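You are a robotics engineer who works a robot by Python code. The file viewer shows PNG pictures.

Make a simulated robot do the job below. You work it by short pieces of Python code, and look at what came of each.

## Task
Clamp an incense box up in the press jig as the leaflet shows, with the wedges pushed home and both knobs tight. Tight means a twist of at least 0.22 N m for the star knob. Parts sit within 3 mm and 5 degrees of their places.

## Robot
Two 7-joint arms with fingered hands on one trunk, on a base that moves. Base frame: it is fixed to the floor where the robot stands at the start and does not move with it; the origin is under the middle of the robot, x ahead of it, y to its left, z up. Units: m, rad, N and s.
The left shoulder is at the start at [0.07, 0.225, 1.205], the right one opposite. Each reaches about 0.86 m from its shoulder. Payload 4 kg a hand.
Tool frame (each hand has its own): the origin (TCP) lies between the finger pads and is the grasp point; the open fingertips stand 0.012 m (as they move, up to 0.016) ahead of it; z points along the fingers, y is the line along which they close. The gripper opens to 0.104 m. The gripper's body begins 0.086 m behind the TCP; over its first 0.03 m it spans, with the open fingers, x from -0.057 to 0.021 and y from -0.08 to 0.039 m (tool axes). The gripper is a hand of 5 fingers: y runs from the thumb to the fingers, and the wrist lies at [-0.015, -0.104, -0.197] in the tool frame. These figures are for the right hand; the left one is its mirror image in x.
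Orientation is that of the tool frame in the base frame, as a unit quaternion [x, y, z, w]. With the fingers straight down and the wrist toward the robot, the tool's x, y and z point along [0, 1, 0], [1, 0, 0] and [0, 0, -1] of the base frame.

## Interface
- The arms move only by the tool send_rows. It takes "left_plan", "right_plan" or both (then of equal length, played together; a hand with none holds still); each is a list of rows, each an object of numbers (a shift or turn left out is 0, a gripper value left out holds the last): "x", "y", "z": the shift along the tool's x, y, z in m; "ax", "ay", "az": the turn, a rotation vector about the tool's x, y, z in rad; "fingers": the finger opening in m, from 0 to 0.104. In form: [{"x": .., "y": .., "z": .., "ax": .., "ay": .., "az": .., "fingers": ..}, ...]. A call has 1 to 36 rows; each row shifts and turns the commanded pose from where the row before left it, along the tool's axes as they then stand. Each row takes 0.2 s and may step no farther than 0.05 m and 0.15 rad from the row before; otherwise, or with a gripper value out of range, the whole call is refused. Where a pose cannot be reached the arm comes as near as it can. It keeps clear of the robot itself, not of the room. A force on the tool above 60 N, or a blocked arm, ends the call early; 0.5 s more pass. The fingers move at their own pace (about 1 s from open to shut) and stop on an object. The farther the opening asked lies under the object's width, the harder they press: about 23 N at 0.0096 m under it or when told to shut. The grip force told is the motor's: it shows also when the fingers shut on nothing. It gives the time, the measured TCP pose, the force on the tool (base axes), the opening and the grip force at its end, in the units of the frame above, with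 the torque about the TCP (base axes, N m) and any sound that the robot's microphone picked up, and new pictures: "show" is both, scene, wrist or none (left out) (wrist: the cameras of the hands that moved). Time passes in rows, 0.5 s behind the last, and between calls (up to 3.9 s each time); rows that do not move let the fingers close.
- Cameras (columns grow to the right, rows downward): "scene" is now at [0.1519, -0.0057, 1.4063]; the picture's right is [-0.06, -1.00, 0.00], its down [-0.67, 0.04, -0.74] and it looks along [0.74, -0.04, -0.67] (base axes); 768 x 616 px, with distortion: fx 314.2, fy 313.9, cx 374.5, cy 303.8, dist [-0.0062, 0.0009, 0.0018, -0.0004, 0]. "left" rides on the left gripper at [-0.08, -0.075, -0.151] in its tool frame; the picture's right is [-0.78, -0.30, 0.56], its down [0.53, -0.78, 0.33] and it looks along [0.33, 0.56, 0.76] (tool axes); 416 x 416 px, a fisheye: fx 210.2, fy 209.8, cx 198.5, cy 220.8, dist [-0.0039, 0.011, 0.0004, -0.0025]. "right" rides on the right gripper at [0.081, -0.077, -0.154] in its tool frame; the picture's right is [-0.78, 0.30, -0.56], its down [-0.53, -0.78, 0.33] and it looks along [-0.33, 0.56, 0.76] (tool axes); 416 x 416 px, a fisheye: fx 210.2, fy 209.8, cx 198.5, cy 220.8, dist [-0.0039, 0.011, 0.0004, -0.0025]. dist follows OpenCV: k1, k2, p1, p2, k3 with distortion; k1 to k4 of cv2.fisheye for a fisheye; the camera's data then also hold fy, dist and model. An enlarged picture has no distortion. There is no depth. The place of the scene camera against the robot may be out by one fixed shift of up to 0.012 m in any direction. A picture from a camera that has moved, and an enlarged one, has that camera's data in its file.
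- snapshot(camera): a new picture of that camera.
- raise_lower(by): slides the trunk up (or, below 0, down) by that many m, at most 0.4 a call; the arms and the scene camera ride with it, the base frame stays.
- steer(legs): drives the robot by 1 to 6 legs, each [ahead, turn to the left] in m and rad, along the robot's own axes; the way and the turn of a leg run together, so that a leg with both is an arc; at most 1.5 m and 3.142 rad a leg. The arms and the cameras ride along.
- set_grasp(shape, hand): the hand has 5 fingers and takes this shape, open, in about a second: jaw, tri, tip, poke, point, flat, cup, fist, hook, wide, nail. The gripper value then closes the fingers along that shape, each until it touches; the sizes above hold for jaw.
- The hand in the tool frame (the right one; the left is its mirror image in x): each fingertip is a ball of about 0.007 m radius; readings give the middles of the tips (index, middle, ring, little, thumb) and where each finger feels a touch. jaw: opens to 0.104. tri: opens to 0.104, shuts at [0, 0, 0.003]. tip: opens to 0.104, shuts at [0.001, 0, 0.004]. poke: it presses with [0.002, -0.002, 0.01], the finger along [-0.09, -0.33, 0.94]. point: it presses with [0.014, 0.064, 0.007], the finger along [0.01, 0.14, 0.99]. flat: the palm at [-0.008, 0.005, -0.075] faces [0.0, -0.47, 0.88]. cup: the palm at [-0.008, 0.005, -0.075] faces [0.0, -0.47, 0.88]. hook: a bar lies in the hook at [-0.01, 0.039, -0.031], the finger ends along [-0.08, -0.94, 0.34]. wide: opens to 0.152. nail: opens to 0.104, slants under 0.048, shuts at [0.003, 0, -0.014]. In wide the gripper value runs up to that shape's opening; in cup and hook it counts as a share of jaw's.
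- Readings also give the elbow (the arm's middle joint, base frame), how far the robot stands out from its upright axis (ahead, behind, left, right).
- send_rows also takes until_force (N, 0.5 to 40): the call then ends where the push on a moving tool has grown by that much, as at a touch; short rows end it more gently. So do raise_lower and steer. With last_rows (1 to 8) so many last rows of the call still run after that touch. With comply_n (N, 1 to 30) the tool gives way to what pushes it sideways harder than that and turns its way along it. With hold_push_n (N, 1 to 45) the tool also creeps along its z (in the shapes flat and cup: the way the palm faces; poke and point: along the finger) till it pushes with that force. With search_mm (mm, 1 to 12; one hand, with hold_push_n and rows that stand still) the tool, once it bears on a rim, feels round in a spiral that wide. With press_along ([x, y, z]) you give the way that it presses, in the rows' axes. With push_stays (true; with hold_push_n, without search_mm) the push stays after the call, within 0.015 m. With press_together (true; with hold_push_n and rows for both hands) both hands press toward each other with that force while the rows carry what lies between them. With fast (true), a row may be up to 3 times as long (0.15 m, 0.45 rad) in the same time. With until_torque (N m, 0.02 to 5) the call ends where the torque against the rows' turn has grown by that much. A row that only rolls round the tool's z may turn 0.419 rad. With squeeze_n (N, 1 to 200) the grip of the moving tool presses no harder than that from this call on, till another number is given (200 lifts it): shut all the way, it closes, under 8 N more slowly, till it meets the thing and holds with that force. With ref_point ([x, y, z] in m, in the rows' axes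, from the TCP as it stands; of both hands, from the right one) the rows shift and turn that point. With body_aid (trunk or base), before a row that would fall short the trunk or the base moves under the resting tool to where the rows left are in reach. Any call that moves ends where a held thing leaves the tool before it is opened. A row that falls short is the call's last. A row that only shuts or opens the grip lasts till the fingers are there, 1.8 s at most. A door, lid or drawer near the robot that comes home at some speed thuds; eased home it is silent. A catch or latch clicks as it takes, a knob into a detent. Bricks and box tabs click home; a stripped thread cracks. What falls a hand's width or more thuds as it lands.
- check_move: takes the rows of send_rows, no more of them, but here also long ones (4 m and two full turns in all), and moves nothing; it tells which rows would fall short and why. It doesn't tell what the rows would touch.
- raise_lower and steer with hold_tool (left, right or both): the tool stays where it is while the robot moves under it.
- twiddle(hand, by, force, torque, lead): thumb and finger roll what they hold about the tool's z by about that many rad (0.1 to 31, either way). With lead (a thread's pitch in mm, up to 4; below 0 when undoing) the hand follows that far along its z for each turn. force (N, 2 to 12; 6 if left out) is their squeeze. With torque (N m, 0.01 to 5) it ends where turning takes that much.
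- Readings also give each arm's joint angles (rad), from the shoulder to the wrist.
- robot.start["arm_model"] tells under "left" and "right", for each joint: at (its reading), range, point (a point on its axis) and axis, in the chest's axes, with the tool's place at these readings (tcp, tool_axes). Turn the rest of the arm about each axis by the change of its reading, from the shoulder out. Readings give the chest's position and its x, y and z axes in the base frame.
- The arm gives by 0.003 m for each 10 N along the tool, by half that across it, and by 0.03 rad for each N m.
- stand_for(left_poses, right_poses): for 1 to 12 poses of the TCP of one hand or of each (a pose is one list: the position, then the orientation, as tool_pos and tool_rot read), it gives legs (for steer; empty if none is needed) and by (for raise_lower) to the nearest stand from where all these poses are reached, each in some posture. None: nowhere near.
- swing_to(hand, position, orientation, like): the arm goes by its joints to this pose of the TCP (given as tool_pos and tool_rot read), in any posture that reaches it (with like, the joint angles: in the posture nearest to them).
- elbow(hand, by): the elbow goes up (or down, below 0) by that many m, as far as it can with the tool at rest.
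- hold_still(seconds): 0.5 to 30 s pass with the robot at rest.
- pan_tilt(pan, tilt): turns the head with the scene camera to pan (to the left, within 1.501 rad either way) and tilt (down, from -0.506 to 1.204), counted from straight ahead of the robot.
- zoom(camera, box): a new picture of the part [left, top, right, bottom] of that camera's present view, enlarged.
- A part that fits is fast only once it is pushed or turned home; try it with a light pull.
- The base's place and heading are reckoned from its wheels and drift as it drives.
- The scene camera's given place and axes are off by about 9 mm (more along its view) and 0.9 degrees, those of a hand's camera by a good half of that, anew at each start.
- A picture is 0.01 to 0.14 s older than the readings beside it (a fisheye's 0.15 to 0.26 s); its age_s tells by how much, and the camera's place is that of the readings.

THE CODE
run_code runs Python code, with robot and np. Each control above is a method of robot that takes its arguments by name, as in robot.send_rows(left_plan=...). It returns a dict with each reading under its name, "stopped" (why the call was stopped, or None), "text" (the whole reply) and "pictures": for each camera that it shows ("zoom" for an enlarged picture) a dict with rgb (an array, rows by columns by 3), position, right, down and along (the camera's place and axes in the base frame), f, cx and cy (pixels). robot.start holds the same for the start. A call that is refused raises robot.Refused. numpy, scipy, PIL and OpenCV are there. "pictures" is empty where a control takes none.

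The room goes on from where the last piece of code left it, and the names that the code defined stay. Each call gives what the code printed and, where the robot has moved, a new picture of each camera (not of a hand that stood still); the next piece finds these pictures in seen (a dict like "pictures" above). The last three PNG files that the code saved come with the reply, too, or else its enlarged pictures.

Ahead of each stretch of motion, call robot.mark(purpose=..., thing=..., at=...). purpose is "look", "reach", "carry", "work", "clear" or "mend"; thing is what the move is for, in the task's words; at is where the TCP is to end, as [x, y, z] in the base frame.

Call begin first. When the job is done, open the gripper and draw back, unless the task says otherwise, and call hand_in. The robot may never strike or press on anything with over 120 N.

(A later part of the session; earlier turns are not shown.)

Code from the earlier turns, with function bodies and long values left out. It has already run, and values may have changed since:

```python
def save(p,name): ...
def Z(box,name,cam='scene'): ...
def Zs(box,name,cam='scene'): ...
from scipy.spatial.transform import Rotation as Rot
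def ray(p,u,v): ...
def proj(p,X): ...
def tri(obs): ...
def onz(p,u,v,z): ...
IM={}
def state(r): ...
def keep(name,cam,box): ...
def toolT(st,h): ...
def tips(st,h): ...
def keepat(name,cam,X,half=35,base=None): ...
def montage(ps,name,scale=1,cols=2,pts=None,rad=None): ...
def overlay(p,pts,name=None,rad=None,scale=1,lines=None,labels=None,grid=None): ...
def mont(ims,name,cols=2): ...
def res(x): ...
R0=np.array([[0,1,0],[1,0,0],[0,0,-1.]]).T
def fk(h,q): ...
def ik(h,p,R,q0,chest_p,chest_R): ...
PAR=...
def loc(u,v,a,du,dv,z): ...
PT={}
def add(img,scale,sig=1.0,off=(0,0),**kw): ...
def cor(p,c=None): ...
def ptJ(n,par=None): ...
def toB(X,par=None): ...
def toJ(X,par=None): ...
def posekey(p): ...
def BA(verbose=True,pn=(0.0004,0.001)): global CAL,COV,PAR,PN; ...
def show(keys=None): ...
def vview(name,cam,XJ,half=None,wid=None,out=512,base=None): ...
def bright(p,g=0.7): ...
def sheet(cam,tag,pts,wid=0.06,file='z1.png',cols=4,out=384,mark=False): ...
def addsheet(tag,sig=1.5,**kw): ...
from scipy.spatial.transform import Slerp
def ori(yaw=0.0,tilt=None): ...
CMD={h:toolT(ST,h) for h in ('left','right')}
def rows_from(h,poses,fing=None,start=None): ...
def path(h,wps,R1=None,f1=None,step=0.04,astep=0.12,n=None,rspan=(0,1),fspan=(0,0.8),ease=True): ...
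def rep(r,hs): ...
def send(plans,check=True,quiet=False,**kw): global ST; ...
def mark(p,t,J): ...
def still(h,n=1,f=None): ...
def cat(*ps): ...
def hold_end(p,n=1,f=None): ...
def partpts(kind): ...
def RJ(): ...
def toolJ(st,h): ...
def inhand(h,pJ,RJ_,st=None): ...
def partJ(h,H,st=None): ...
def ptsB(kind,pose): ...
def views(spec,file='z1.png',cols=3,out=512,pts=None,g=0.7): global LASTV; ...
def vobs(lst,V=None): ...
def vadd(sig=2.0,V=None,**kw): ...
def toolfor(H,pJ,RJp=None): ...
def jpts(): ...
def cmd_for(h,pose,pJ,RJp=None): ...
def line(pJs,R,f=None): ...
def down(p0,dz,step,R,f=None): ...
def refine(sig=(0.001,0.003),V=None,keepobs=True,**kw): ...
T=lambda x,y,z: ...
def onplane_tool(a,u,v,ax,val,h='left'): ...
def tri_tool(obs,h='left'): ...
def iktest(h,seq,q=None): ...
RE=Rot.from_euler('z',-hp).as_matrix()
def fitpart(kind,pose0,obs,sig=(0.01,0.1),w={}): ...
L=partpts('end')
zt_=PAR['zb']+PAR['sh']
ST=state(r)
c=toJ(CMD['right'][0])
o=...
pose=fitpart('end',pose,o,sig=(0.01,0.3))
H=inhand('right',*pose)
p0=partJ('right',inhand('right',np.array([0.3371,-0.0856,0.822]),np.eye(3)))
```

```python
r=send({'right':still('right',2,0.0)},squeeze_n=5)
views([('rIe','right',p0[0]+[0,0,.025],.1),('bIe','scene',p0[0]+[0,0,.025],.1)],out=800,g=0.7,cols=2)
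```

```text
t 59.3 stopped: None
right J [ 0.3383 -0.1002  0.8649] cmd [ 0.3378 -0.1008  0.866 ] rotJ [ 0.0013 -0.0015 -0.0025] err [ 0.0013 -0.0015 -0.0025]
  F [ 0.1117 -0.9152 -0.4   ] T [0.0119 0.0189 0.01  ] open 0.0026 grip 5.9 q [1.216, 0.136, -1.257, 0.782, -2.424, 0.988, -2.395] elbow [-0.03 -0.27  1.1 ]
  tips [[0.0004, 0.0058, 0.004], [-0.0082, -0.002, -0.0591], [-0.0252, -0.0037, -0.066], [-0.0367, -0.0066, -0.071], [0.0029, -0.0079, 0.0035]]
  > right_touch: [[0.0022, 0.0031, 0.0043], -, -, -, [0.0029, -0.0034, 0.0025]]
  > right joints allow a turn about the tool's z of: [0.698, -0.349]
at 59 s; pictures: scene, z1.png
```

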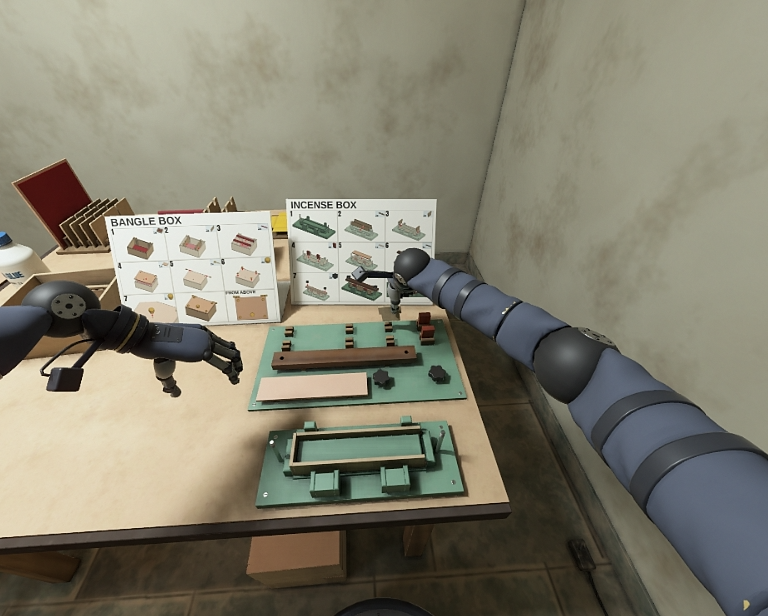

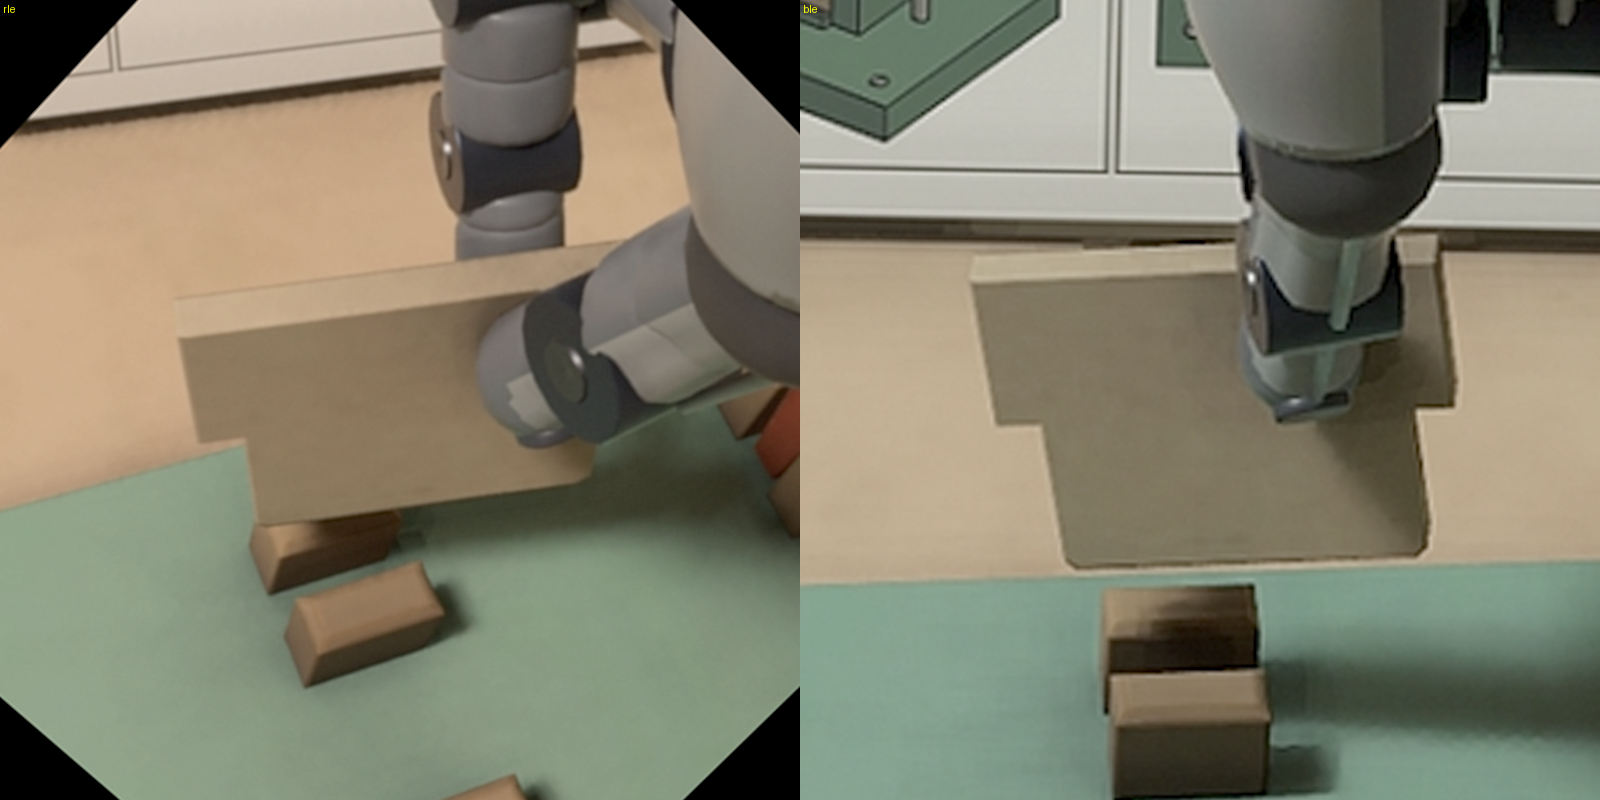

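```python
o=vobs([('FL',181,338),('BL',174,297),('mL',200,442),('iL',245,438),('bL',258,526),('bR',589,480),('FL',972,283),('BL',972,255),('FR',1433,266),('BR',1436,236),('mL',997,424),('iL',1043,424),('mR',1453,406),('iR',1415,408),('bL',1069,568),('bR',1425,554)])
fitpart('end',p0,o[:6],sig=(0.003,0.3));fitpart('end',p0,o[6:],sig=(0.003,0.3));pose=fitpart('end',p0,o,sig=(0.01,0.3));H=inhand('right',*pose);print(H)
for z in (0.85,0.815):
    tp,tR=toolfor(H,[0,-0.1177,z],RE);iktest('right',[([.15,-.118,.9],-.8),(tp.round(4).tolist(),tR)]);print(Rot.from_matrix(RJ().T@tR@R0.T).as_euler('zxy'))
```

```text
part [ 0.3348 -0.093   0.8232] rot [-0.1622  0.0951 -0.2361] shift [-0.0023 -0.0074  0.0012 -0.1622  0.0951 -0.2361] sd [0.0006 0.0006 0.0015 0.0083 0.0132 0.0104]
 res [-0.4 -0.3  0.6  0.6 -0.3  0.2  0.  -0.7 -0.3  0.3  0.1 -0.1]
part [ 0.3359 -0.0928  0.822 ] rot [-0.1659  0.0987 -0.1791] shift [-0.0012 -0.0072  0.     -0.1659  0.0987 -0.1791] sd [0.0018 0.0004 0.0018 0.0101 0.0168 0.0154]
 res [-0.4  0.   1.   0.4  0.3 -0.7  0.4  0.1 -0.   0.3 -0.4 -0.1  0.1  0.3 -1.7  0.2 -0.4 -0.4  0.7 -0.2]
part [ 0.3349 -0.0932  0.8229] rot [-0.1741  0.1086 -0.2241] shift [-0.0022 -0.0076  0.0009 -0.1741  0.1086 -0.2241] sd [0.0003 0.0002 0.0004 0.0054 0.0087 0.0071]
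 res [-1.9  0.4 -1.1  1.4 -0.8  1.2 -0.5  0.   0.3  1.4  0.1 -1.6  0.4 -1.9  2.3 -1.4  0.5 -0.2  1.   0.7  1.  -1.2  0.5 -1.4  0.5  1.2 -1.3  0.9  0.7
 -1.4  1.5  1. ]
(array([ 0.0069, -0.0034,  0.042 ]), array([[-0.2278,  0.9603,  0.161 ],
       [ 0.9697,  0.2086,  0.1274],
       [ 0.0888,  0.1851, -0.9787]]))
right [0.15, -0.118, 0.9] -0.8 [ 1.08  0.32 -1.26  1.64 -2.66  1.96 -1.31] err 0.0 [-0.06 -0.33  1.06] 0.466
right [-0.0137, -0.1189, 0.8905]  [ 1.56  0.14 -2.02  2.   -1.83  1.96  0.16] err 0.0 [-0.01 -0.28  1.19] 0.38
[-1.3401 -0.0889 -0.1869]
right [0.15, -0.118, 0.9] -0.8 [ 1.08  0.32 -1.26  1.64 -2.66  1.96 -1.31] err 0.0 [-0.06 -0.33  1.06] 0.466
right [-0.0137, -0.1189, 0.8555]  [ 1.46  0.14 -2.04  1.95 -1.93  1.96  0.15] err 0.0 [-0.02 -0.28  1.16] 0.394
[-1.3401 -0.0889 -0.1869]
at 59 s; pictures: none, as the robot has not moved
```

```python
c=toJ(CMD['right'][0]);tp,tR=toolfor(H,[0,-0.116,0.852],RE);print(tp)
p1=path('right',[[0.29,-0.10,0.893],[0.15,-0.105,0.915],[0.03,-0.112,0.918],[tp[0]+0.003,tp[1]+0.002,0.908],tp],tR,step=0.035,astep=0.12,rspan=(0.05,0.92))
r=send({'right':p1})
pose=partJ('right',H);print(pose[0])
views([('rJe','right',[0,-.118,.86],.11),('bJe','scene',[-.01,-.118,.85],.12),('aJe','left',[0,-.118,.86],.11),('rJa','right',[0.03,-.15,.81],.1),('rJb','right',[-.05,-.06,.83],.1),('rJc','right',[.03,-.08,.85],.1)],pts=np.r_[ptsB('end',pose),jpts()],out=640,g=0.6)
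```

```text
[-0.0137 -0.1172  0.8925]
t 63.4 stopped: None
right J [-0.0142 -0.1166  0.891 ] cmd [-0.0137 -0.1172  0.8925] rotJ [ 0.0507 -0.2166 -1.338 ] err [0.0002 0.0005 0.0054]
  F [-0.1796  0.2185  0.5   ] T [ 0.0238  0.0379 -0.01  ] open 0.0023 grip 4.9 q [1.595, 0.115, -2.059, 1.991, -1.803, 1.906, 0.175] elbow [-0.01 -0.27  1.21]
  tips [[0.0004, 0.0058, 0.004], [-0.0092, -0.0026, -0.057], [-0.0248, -0.0054, -0.0653], [-0.0367, -0.0066, -0.071], [-0.0018, -0.008, 0.003]]
  > right_touch: [[-0.0003, 0.0025, 0.0027], -, -, -, [-0.0001, -0.0032, 0.0033]]
  > right joints allow a turn about the tool's z of: [3.491, -1.745]
[-0.0005 -0.1153  0.8505]
at 63 s; pictures: scene, right, z1.png
```

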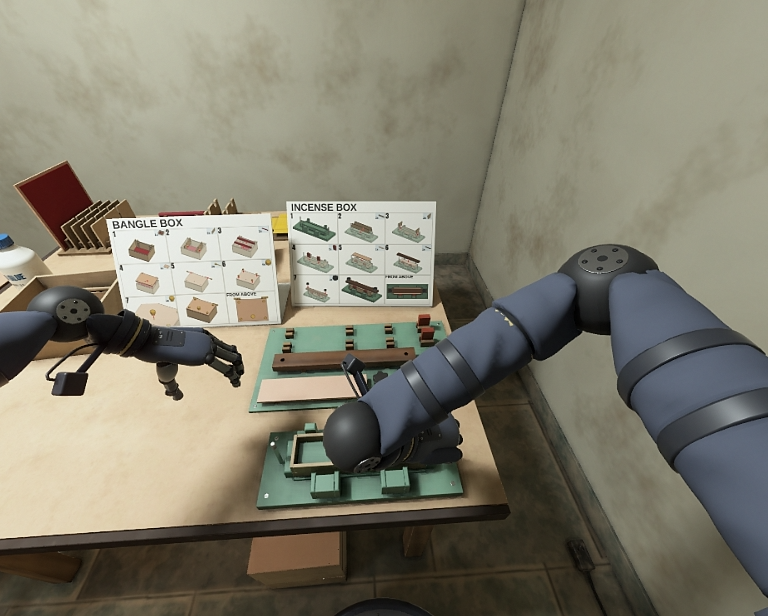

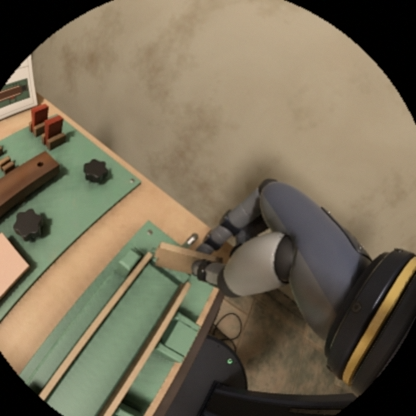

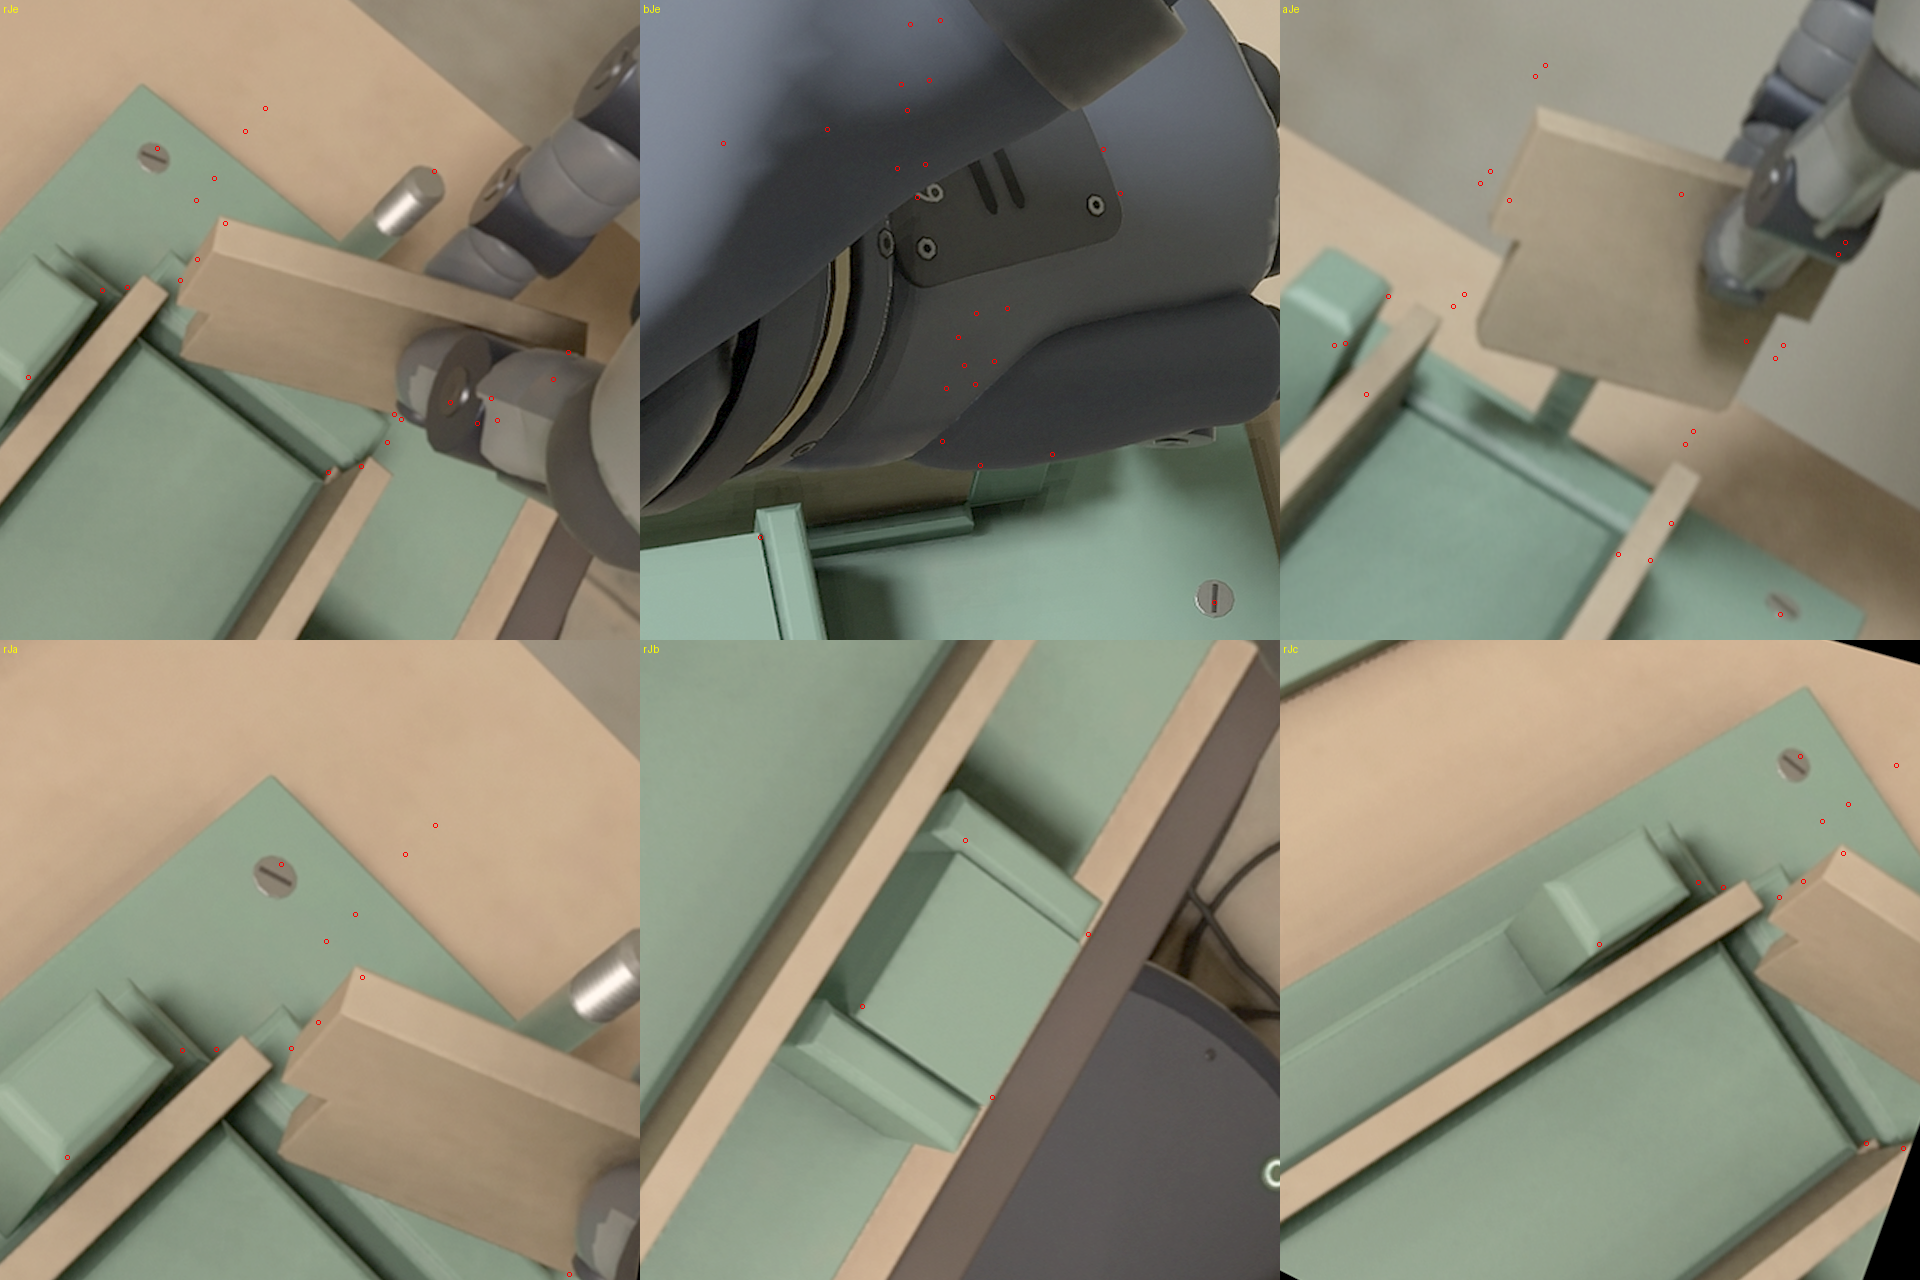

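```python
PT.update({'rsFR':'0.0268-st,-sl,zb+sh','rsBR':'0.0268+st,-sl,zb+sh'})
refine(scBR=(153,157),bBR=(141,84),rodR=(428,180),scBR_=(275,877),bBR_=(271,775),poR=(173,1066),piR=(58,1173),wRoR=(958,853),wRiR=(856,1015),wFoR=(1080,943),wFiR=(982,1106),scFR=(1782,606),poR_=(1390,291),piR_=(1337,340))
o=vobs([('FL',213,248),('BL',220,216),('BR',588,324),('mL',178,302),('iL',208,313),('bL',180,356),('FL',347,1013),('BL',355,966),('mL',282,1080),('iL',327,1100),('bL',278,1154),('FL',1535,126),('BL',1537,107),('mL',1489,232),('iL',1517,240),('bL',1474,341),('bR',1725,412),('mR',1809,322),('iR',1777,313)])
p0=partJ('right',H)
fitpart('end',p0,o[:11],sig=(0.004,0.4));fitpart('end',p0,o[11:],sig=(0.004,0.4));pose=fitpart('end',p0,o,sig=(0.01,0.4));print(Rot.from_matrix(pose[1]@RE.T).as_rotvec(),inhand('right',*pose))
cs=cor(IM['rJe']);print('side tops',[toJ(onz(cs,u,v,zt_)) for u,v in ((146,274),(168,295),(371,458),(391,475))])
```

```text
cam left [-0.0004 -0.0006  0.0002  0.0028 -0.0024 -0.0022] res [-1.   1.  -1.9 -0.2  3.1 -0.9]
cam right [ 0.0003 -0.0009  0.0014 -0.0029 -0.0005  0.0007] res [-0.6  0.3  0.7 -0.3 -0.3  1.6 -0.8 -0.6  0.6 -0.1 -0.2 -0.8 -0.3 -0.6  0.  -1.1 -0.6  0.4  0.4  0.6  1.6  0.1]
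part [-0.0049 -0.1146  0.8527] rot [-0.1049 -0.0288 -1.152 ] shift [-0.0044  0.0007  0.0022 -0.0902  0.0505  0.412 ] sd [0.0002 0.0005 0.0008 0.0063 0.0056 0.0069]
 res [-0.   0.9  0.2 -0.5 -0.3  0.  -0.5  0.5  2.3 -0.1 -0.6  0.  -2.  -0.3  0.7 -0.4  0.1 -0.1  1.  -0.3 -0.8 -0.1]
part [-0.0049 -0.1168  0.8518] rot [-0.1186 -0.0434 -1.1661] shift [-0.0044 -0.0015  0.0013 -0.1091  0.0497  0.3974] sd [0.0003 0.0027 0.0015 0.0219 0.0096 0.0178]
 res [ 0.1  0.1 -0.7 -0.1 -0.4 -0.4  1.1 -0.  -0.4  0.3 -0.1 -0.3 -0.2  0.2  0.3  0.2]
part [-0.0049 -0.1146  0.8527] rot [-0.106  -0.0294 -1.1534] shift [-0.0044  0.0007  0.0022 -0.0914  0.0507  0.4106] sd [0.0002 0.0003 0.0003 0.0056 0.0044 0.0059]
 res [ 0.   1.   0.3 -0.4 -0.2  0.3 -0.4  0.6  2.4 -0.  -0.4  0.  -2.  -0.2  0.8 -0.3  0.3 -0.1  1.1 -0.2 -0.6 -0.1 -0.  -0.3 -1.  -0.5 -0.7 -0.3  0.8
  0.  -0.9  0.9 -0.4 -0.1 -0.3 -0.3  0.2 -0.2]
[-0.0912  0.0516  0.4159] (array([ 0.0032, -0.0048,  0.039 ]), array([[ 0.1894,  0.9586,  0.2127],
       [ 0.9787, -0.2017,  0.0372],
       [ 0.0786,  0.2012, -0.9764]]))
side tops [array([ 0.0287, -0.1153,  0.8436]), array([ 0.0233, -0.1147,  0.8436]), array([-0.0243, -0.1143,  0.8436]), array([-0.0292, -0.1141,  0.8436])]
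at 63 s; pictures: none, as the robot has not moved
```

```python
H=inhand('right',*pose)
tp,tR=cmd_for('right',pose,[0,-0.1177,0.831],RE)
r=send({'right':cat(path('right',[tp+[0,0,0.018]],tR,step=0.008,astep=0.09),line([tp+[0,0,0.011],tp+[0,0,0.004],tp],tR))})
pose=partJ('right',H);print(pose[0],Rot.from_matrix(pose[1]@RE.T).as_rotvec())
views([('rKe','right',[0.005,-.125,.84],.11),('aKe','left',[0,-.118,.845],.11),('rKb','right',[-.04,-.07,.83],.1),('bKe','scene',[-.02,-.118,.84],.12)],pts=np.r_[ptsB('end',pose),jpts()],out=768,g=0.6,cols=2)
```

```text
t 65.8 stopped: None
right J [-0.0122 -0.1192  0.8701] cmd [-0.0118 -0.1196  0.87  ] rotJ [ 0.1161 -0.2132 -1.7632] err [-0.0007  0.006   0.0044]
  F [-0.7501  1.5803  0.    ] T [-0.0109 -0.009  -0.03  ] open 0.0021 grip 5.1 q [1.539, 0.134, -2.037, 1.843, -1.651, 1.834, 0.443] elbow [-0.01 -0.28  1.19]
  tips [[0.0004, 0.0058, 0.004], [-0.0092, -0.0026, -0.057], [-0.0248, -0.0054, -0.0653], [-0.0367, -0.0066, -0.071], [-0.0018, -0.008, 0.003]]
  > right_touch: [[-0.0002, 0.0022, 0.0033], -, -, -, [-0.001, -0.0033, 0.0026]]
  > right joints allow a turn about the tool's z of: [2.967, -1.92]
[-0.0006 -0.1182  0.8325] [-0.0008  0.006  -0.001 ]
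at 66 s; pictures: scene, right, z1.png
```

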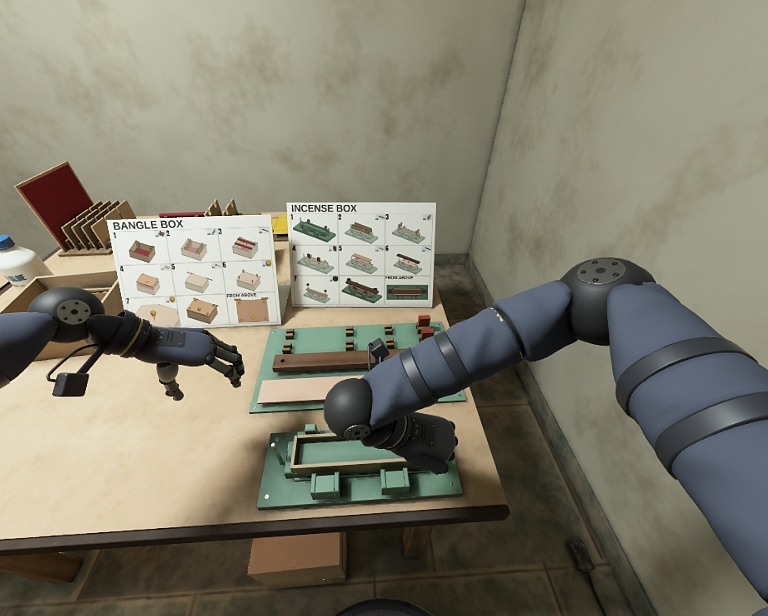

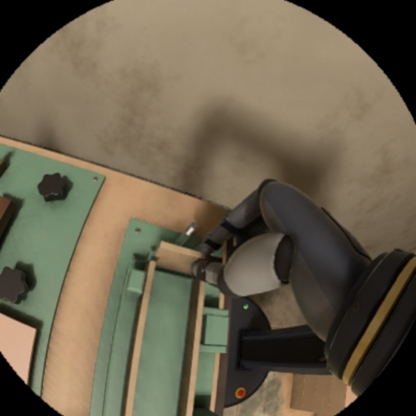

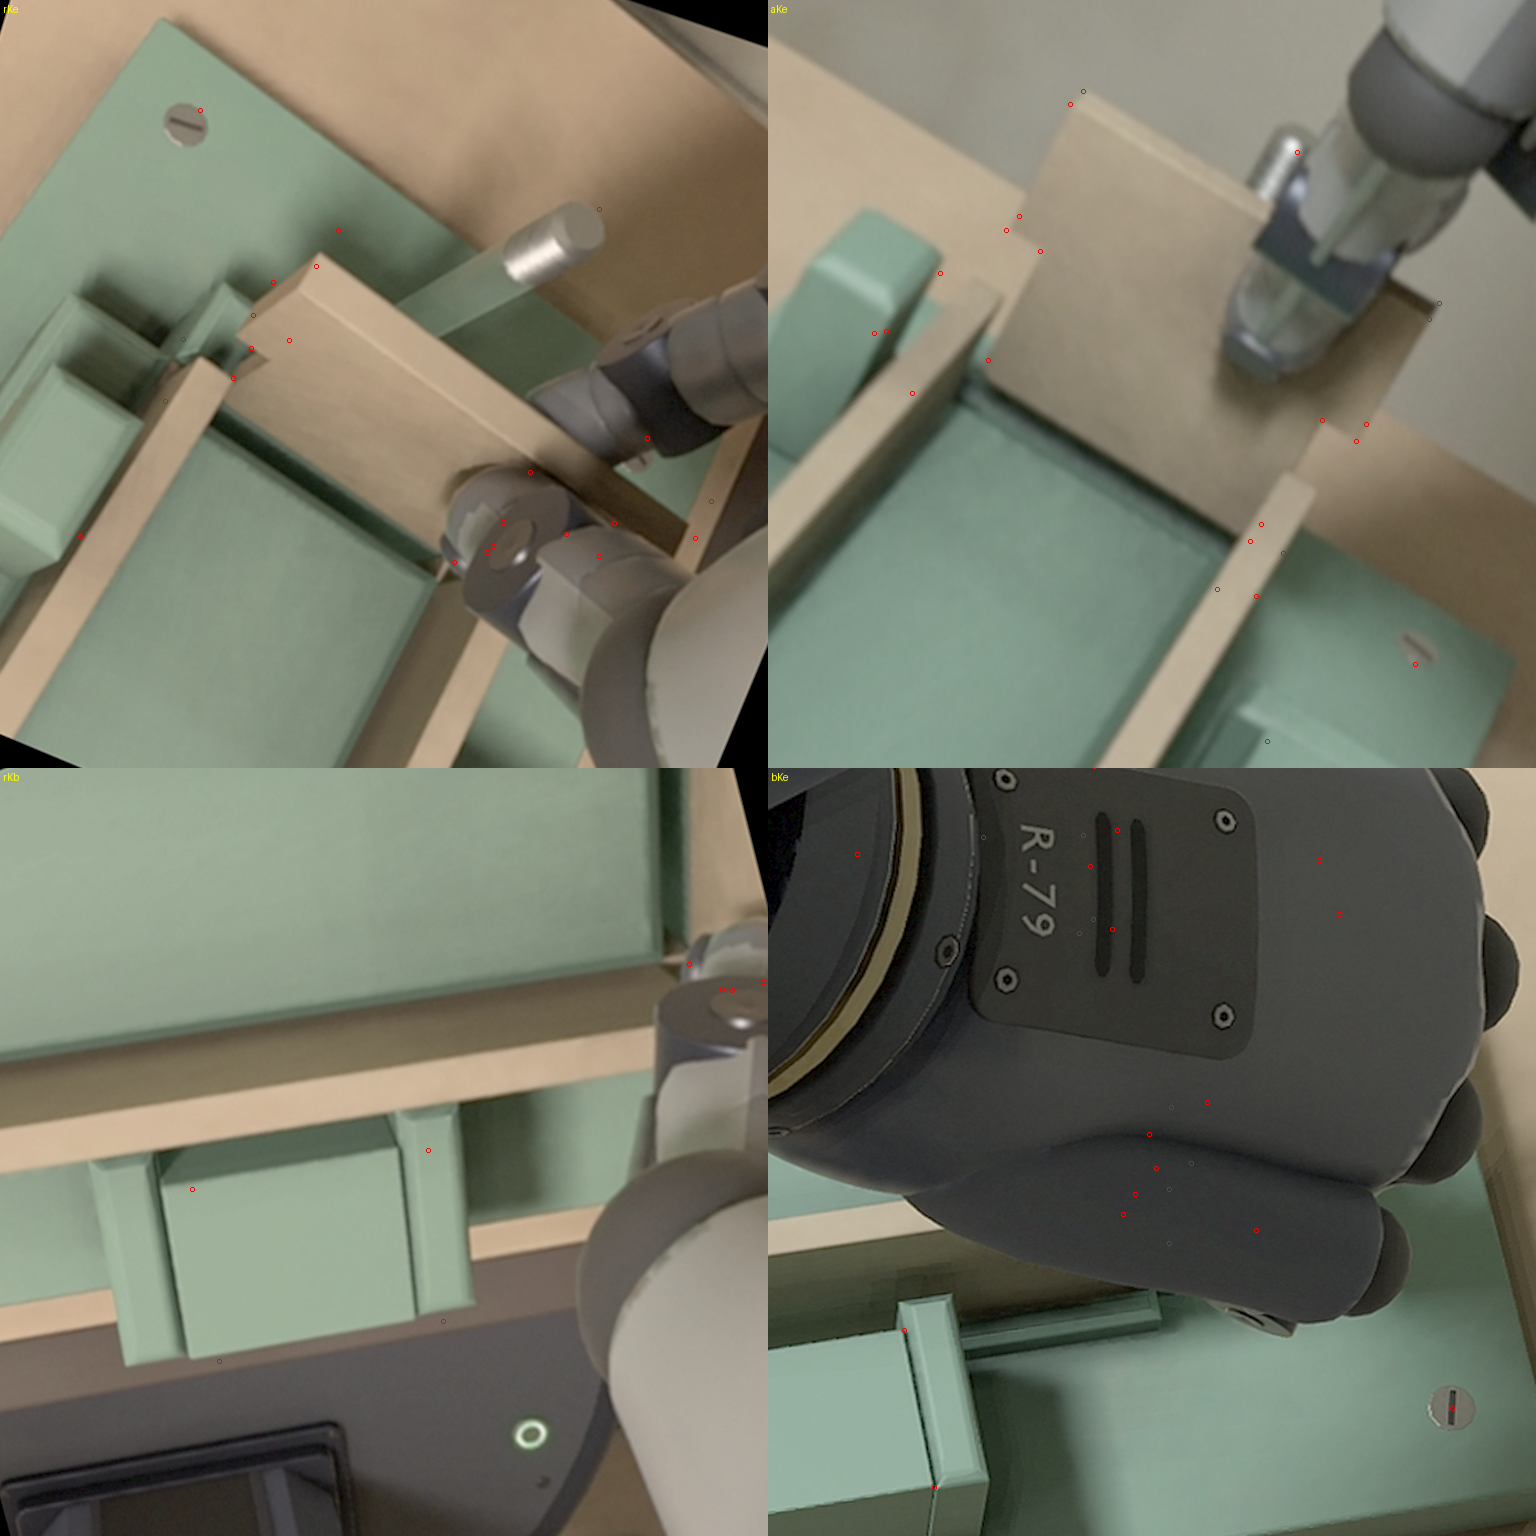

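```python
refine(sig=(0.002,0.005),scBR=(185,124),bBR=(162,18),rodR=(582,224),poR=(142,420),piR=(56,563),wRoR=(397,1146),wRiR=(160,1184),wFoR=(415,1319),wFiR=(191,1359),rsFR=(232,380),rsBR=(200,356),scFR=(1417,648),poR_=(942,258),piR_=(878,316),rodR_=(1291,134),bFR=(1516,662))
o=vobs([('FL',298,290),('BL',319,253),('BR',690,526),('FR',673,562),('mL',233,338),('iL',270,360),('bL',219,404),('FL',1078,104),('BL',1086,90),('mL',1010,229),('iL',1040,248),('bL',981,378),('mR',1352,441),('iR',1322,421),('FR',1426,319),('BR',1437,303)])
p0=partJ('right',H)
fitpart('end',p0,o[:7],sig=(0.004,0.1));fitpart('end',p0,o[7:],sig=(0.004,0.1));pose=fitpart('end',p0,o,sig=(0.01,0.1));e=Rot.from_matrix(pose[1]@RE.T).as_rotvec();print(e,inhand('right',*pose))
```

```text
cam left [-0.0016 -0.001  -0.0017  0.0016 -0.002  -0.0007] res [-1.5  1.2 -2.6  0.1  1.9 -0.3  1.6  1.1  0.7 -2. ]
cam right [-0.0003 -0.0031  0.0001 -0.0029  0.0019  0.0017] res [-0.3  0.   0.7 -0.4  0.2  1.6  1.   0.3  0.6 -2.1  0.7  0.7  0.7  1.   0.1  0.  -0.5 -0.  -1.7 -0.1 -2.3  0.3]
part [-0.0017 -0.1181  0.8304] rot [-0.004   0.0265 -1.5876] shift [-0.0012  0.0001 -0.002   0.015   0.0134 -0.016 ] sd [0.0003 0.0004 0.0007 0.0086 0.008  0.0068]
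 res [-0.8 -0.6 -0.1 -0.1 -0.  -0.1  0.1  0.1  1.1  0.   0.5  1.5 -0.8 -0.8]
part [-0.0023 -0.12    0.8291] rot [ 0.0099  0.0372 -1.6215] shift [-0.0017 -0.0018 -0.0034  0.0304  0.0112 -0.05  ] sd [0.0005 0.0022 0.0013 0.0268 0.0117 0.0261]
 res [-1.3 -0.6  0.3  0.1 -0.1  0.   0.9  0.5 -0.6 -0.5  0.8  0.3 -0.5  0.   0.3 -0.3  0.1  0.4]
part [-0.0018 -0.1183  0.8301] rot [ 0.0034  0.0219 -1.587 ] shift [-0.0012 -0.0001 -0.0023  0.0168  0.0057 -0.0153] sd [0.0002 0.0003 0.0002 0.0079 0.0055 0.0063]
 res [ 0.6 -0.3  1.2  0.2  0.3  0.1  0.5  0.4  1.9  0.1  1.4  1.6 -0.6 -0.9 -2.8 -0.3 -1.5  0.1 -1.8  0.3 -0.6  0.7 -2.1 -0.5  0.6 -0.1 -0.8 -0.4  0.2
 -0.5 -0.2 -0.2]
[ 0.0161  0.0117 -0.0162] (array([ 0.0015, -0.0045,  0.0411]), array([[ 0.1712,  0.9601,  0.2213],
       [ 0.9809, -0.1871,  0.0526],
       [ 0.0919,  0.2081, -0.9738]]))
at 66 s; pictures: none, as the robot has not moved
```

```python
H=inhand('right',*pose)
tp,tR=cmd_for('right',pose,[-0.0002,-0.1179,0.829],RE)
r=send({'right':cat(line([tp],tR),down(tp,0.025,0.0035,tR))},until_force=4)
pose=partJ('right',H);print(pose[0])
views([('rKe','right',[0.005,-.125,.835],.1),('aKe','left',[0,-.118,.835],.1)],pts=np.r_[ptsB('end',pose),jpts()],out=768,g=0.6,cols=2)
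```

```text
t 67.9 stopped: None
right J [-0.0122 -0.1173  0.8434] cmd [-0.0106 -0.1187  0.8438] rotJ [ 0.1247 -0.2329 -1.7519] err [ 0.0057  0.0011 -0.0021]
  F [-0.9856  0.1966  0.3   ] T [ 0.0199 -0.0019  0.    ] open 0.002 grip 4.7 q [1.492, 0.105, -2.08, 1.798, -1.707, 1.806, 0.45] elbow [-0.01 -0.27  1.18]
  tips [[0.0011, 0.0059, 0.0037], [-0.0092, -0.0026, -0.057], [-0.0248, -0.0054, -0.0653], [-0.0367, -0.0066, -0.071], [-0.0002, -0.0071, 0.0015]]
  > right_touch: [[0.0005, 0.0028, 0.0025], -, -, -, [0.0013, -0.0033, 0.0023]]
  > right joints allow a turn about the tool's z of: [3.142, -1.92]
[-0.0012 -0.1167  0.8036]
at 68 s; pictures: scene, right, z1.png
```

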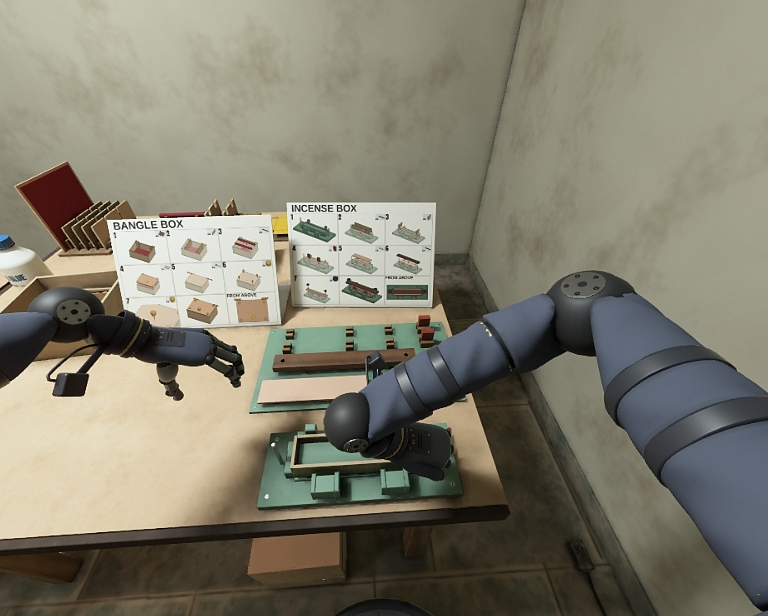

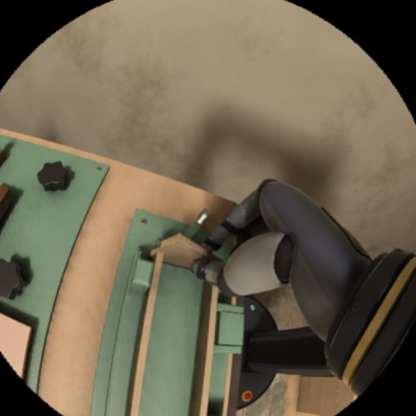

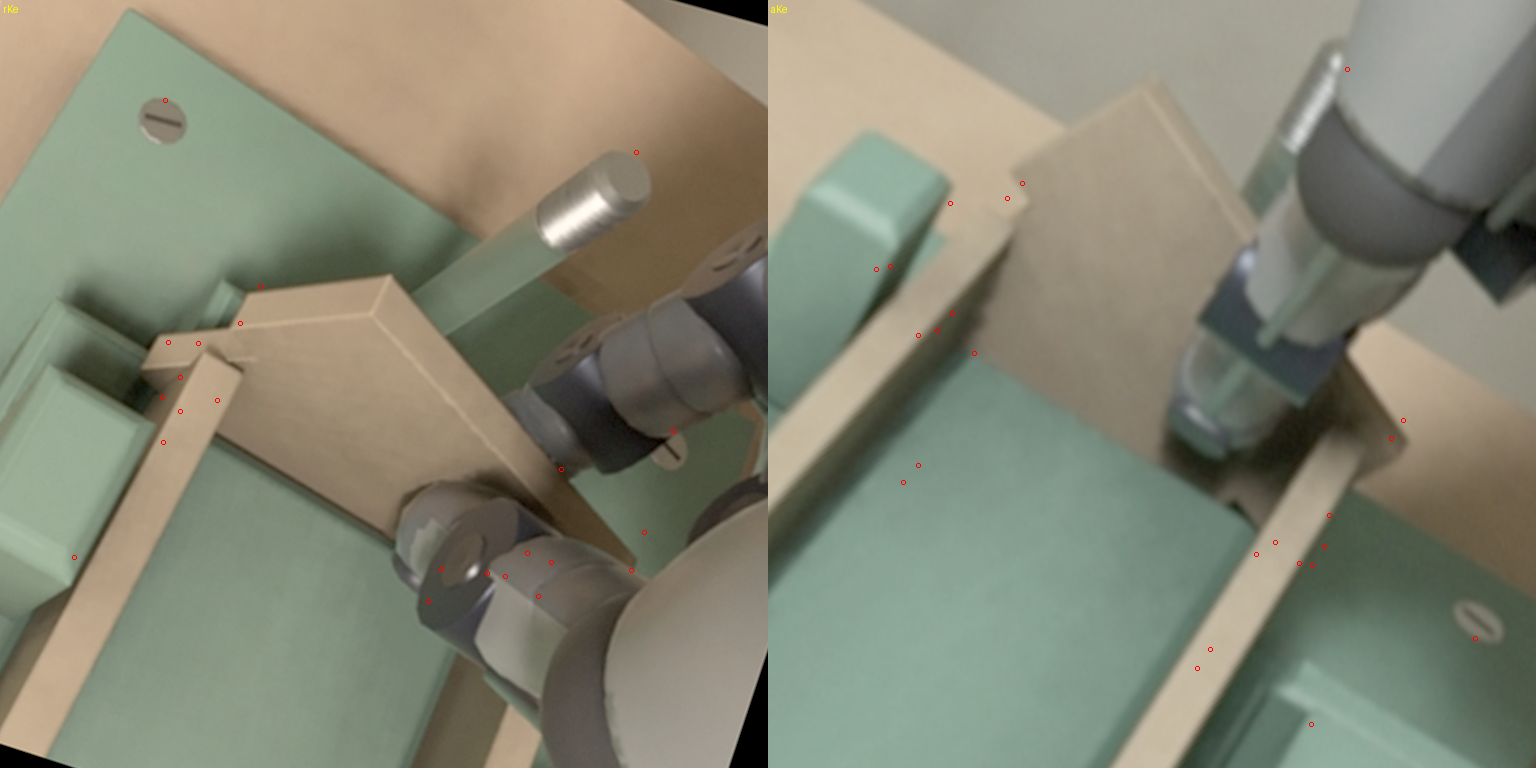

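```python
refine(sig=(0.002,0.005),scBR=(163,120),bBR=(129,8),rodR=(625,173),poR=(156,425),piR=(70,585),rsFR=(243,372),rsBR=(208,347),scFR=(1478,621),poR_=(951,186),piR_=(884,248))
o=vobs([('FL',372,314),('BL',390,274),('BR',636,562),('mL',228,330),('nL',246,294),('bL',141,374),('cL',158,336),('FL',1143,88),('BL',1157,73),('mL',1011,172),('FR',1394,454),('BR',1408,438)])
p0=partJ('right',H);D=Rot.from_rotvec([0,-0.45,0]).as_matrix();piv=toolJ(ST,'right')[0];p0=(piv+D@(p0[0]-piv),D@p0[1])
pose=fitpart('end',p0,o,sig=(0.01,0.2));e=Rot.from_matrix(pose[1]@RE.T).as_rotvec();print(e,inhand('right',*pose))
print({k:(pose[0]+pose[1]@L[k]).round(4) for k in L})
views([('rLe','right',[0.026,-.118,.83],.04),('aLe','left',[0.026,-.118,.835],.06),('bLe','scene',[-.026,-.118,.83],.06)],out=640,g=0.7,cols=3)
mont([overlay(cor(bright(IM[a])),np.r_[ptsB('end',pose),jpts()]) for a in ('rKe','aKe')],'z2.png')
```

```text
cam right [ 0.0007 -0.0015  0.0018 -0.0019 -0.004  -0.0031] res [-0.8 -0.2  0.5 -0.4  1.1  0.2  0.4 -1.5  0.3 -1.3  0.1  1.2 -1.5  1.7]
cam left [-0.0012 -0.0009 -0.0006  0.0039 -0.0013 -0.001 ] res [-0.4  0.2 -1.1 -0.4  1.7  0.2]
part [ 0.0124 -0.1173  0.8156] rot [ 0.3762 -0.3202 -1.5682] shift [-0.0026 -0.0005  0.0033  0.0314  0.0124 -0.0138] sd [0.0002 0.0003 0.0003 0.0078 0.0053 0.006 ]
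 res [ 0.6  0.1  1.1  0.4  1.   0.1  1.5 -0.   2.1 -0.  -1.6 -1.3 -0.8  0.8 -2.4 -0.3 -2.5 -0.  -2.3  0.3  0.6  0.3 -0.1  0.1]
[ 0.0356 -0.4425 -0.0257] (array([ 0.0174, -0.0061,  0.0322]), array([[ 0.1533,  0.9673, -0.2021],
       [ 0.9806, -0.1237,  0.1521],
       [ 0.1222, -0.2215, -0.9675]]))
{'FL': array([ 0.019 , -0.1168,  0.8694]), 'BL': array([ 0.0189, -0.1223,  0.8692]), 'mL': array([ 0.0286, -0.1162,  0.8491]), 'nL': array([ 0.0286, -0.1216,  0.8489]), 'iL': array([ 0.0235, -0.116 ,  0.8467]), 'bL': array([ 0.0335, -0.1153,  0.8257]), 'cL': array([ 0.0334, -0.1208,  0.8255]), 'FR': array([-0.0332, -0.1149,  0.8447]), 'BR': array([-0.0333, -0.1204,  0.8444]), 'mR': array([-0.0236, -0.1143,  0.8244]), 'nR': array([-0.0237, -0.1197,  0.8242]), 'iR': array([-0.0185, -0.1145,  0.8268]), 'bR': array([-0.0085, -0.1138,  0.8058]), 'cR': array([-0.0086, -0.1193,  0.8056])}
at 68 s; pictures: z1.png, z2.png
```

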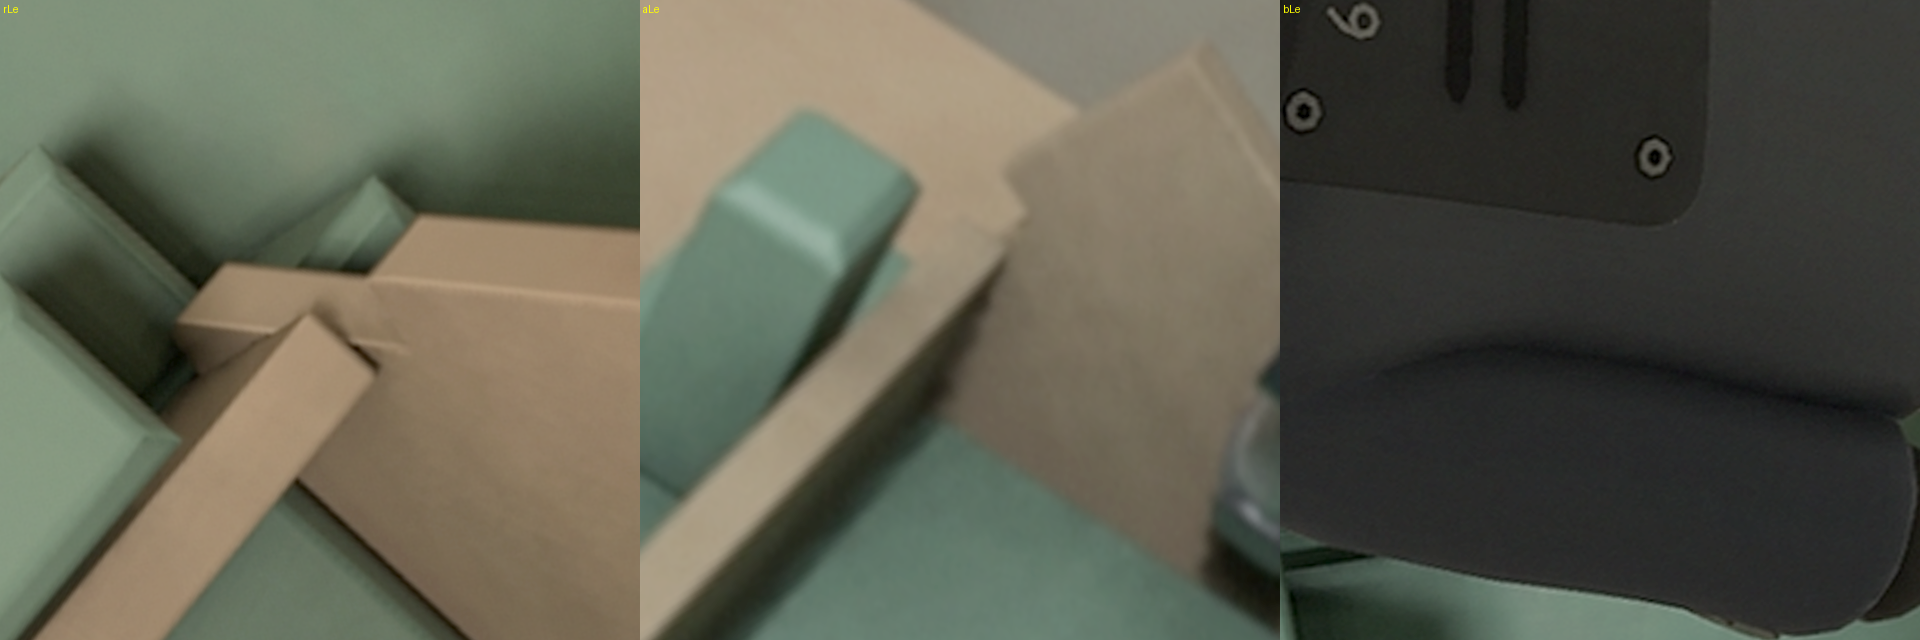

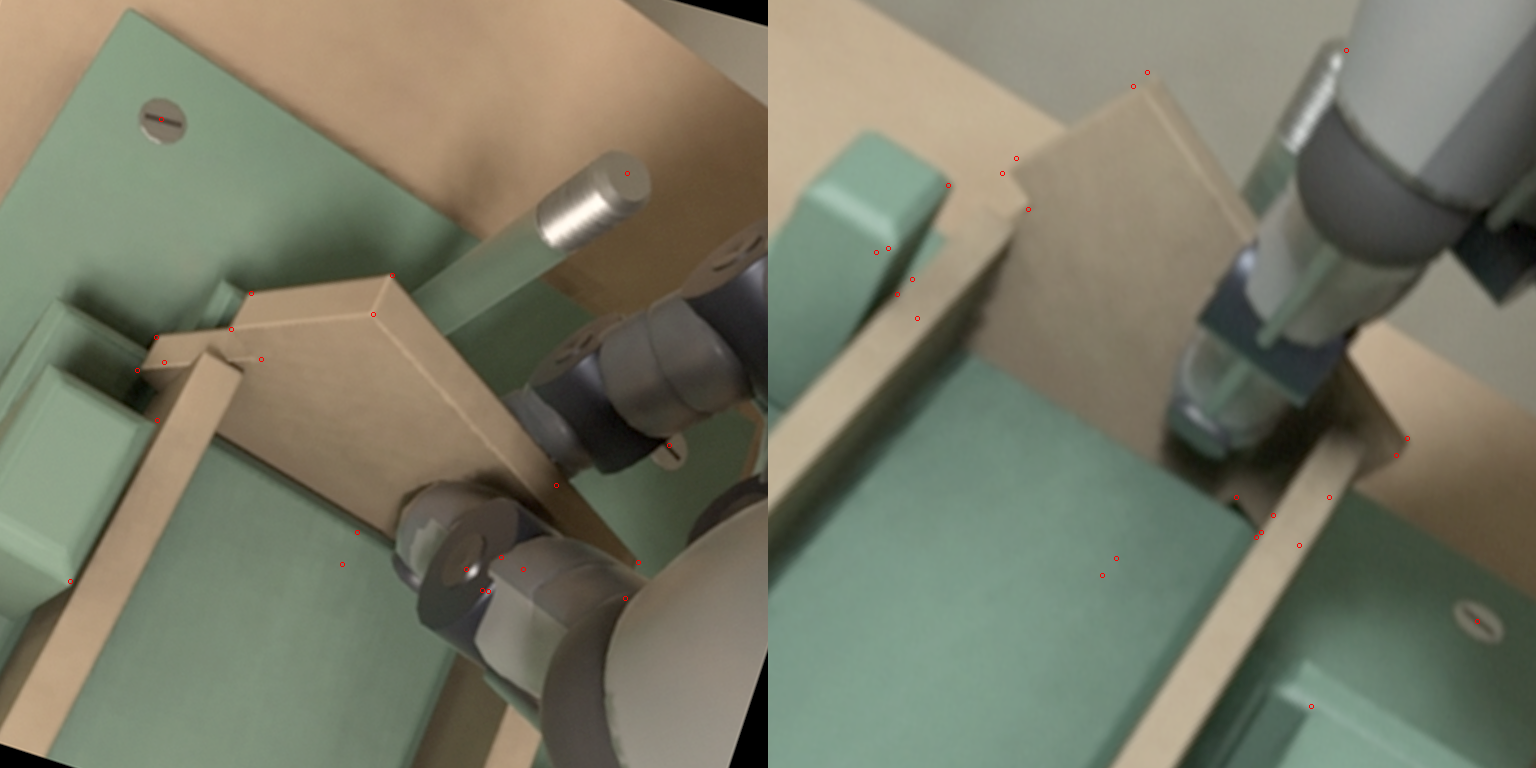

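```python
mark('mend','second end piece',[-0.01,-0.118,0.856])
H=inhand('right',*pose)
rc=np.array([0,PAR['el2'],0]);rc0=pose[0]+pose[1]@rc
Rg=Rot.from_rotvec([0.04,0,0]).as_matrix()@RE;rc1=np.array([0.0226,-0.1177,0.8255])
sl=Slerp([0,1],Rot.from_matrix([pose[1],Rg]));ps=[]
for s_ in (0.05,0.15,0.3,0.45,0.6,0.75,0.88,0.96,1):
    Rp=sl(s_).as_matrix();pc=rc0+(rc1-rc0)*s_+[0,0,0.002*np.sin(np.pi*s_)];tp,tR=cmd_for('right',pose,pc-Rp@rc,Rp);ps.append((toB(tp),tR))
print(toJ(np.array([p for p,_ in ps])))
r=send({'right':(ps,[None]*len(ps))},squeeze_n=6)
pose=partJ('right',H);print(pose[0],Rot.from_matrix(pose[1]@RE.T).as_rotvec())
views([('rMe','right',[0.012,-.125,.84],.11),('aMe','left',[0,-.118,.845],.11),('rMb','right',[-.04,-.07,.83],.1),('bMe','scene',[-.03,-.118,.83],.12)],pts=np.r_[ptsB('end',pose),jpts()],out=768,g=0.7,cols=2)
```

```text
[[-0.0107 -0.1188  0.845 ]
 [-0.0109 -0.1189  0.8475]
 [-0.011  -0.1191  0.851 ]
 [-0.011  -0.1193  0.854 ]
 [-0.0108 -0.1194  0.8565]
 [-0.0104 -0.1196  0.8584]
 [-0.0099 -0.1197  0.8598]
 [-0.0096 -0.1198  0.8604]
 [-0.0094 -0.1198  0.8608]]
t 70.1 stopped: None
right J [-0.0099 -0.1189  0.8607] cmd [-0.0094 -0.1198  0.8608] rotJ [-0.2555  0.0959 -1.6971] err [ 0.0041  0.0035 -0.0032]
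  F [ 1.255  -0.5243 -0.5   ] T [ 0.008  -0.0209  0.02  ] open 0.0014 grip 6.4 q [1.487, 0.131, -1.993, 1.566, -1.464, 1.899, -0.049] elbow [-0.02 -0.27  1.18]
  tips [[0.0018, 0.0055, 0.0025], [-0.0084, -0.0021, -0.0579], [-0.0254, -0.0043, -0.0647], [-0.0357, -0.0062, -0.0691], [0.0014, -0.0067, 0.0015]]
  > right_touch: [[0.001, 0.003, 0.0027], -, -, -, [0.0013, -0.0033, 0.0037]]
  > right joints allow a turn about the tool's z of: [3.316, -2.618]
[ 0.0005 -0.1181  0.825 ] [0.0399 0.0022 0.0011]
at 70 s; pictures: scene, right, z1.png
```

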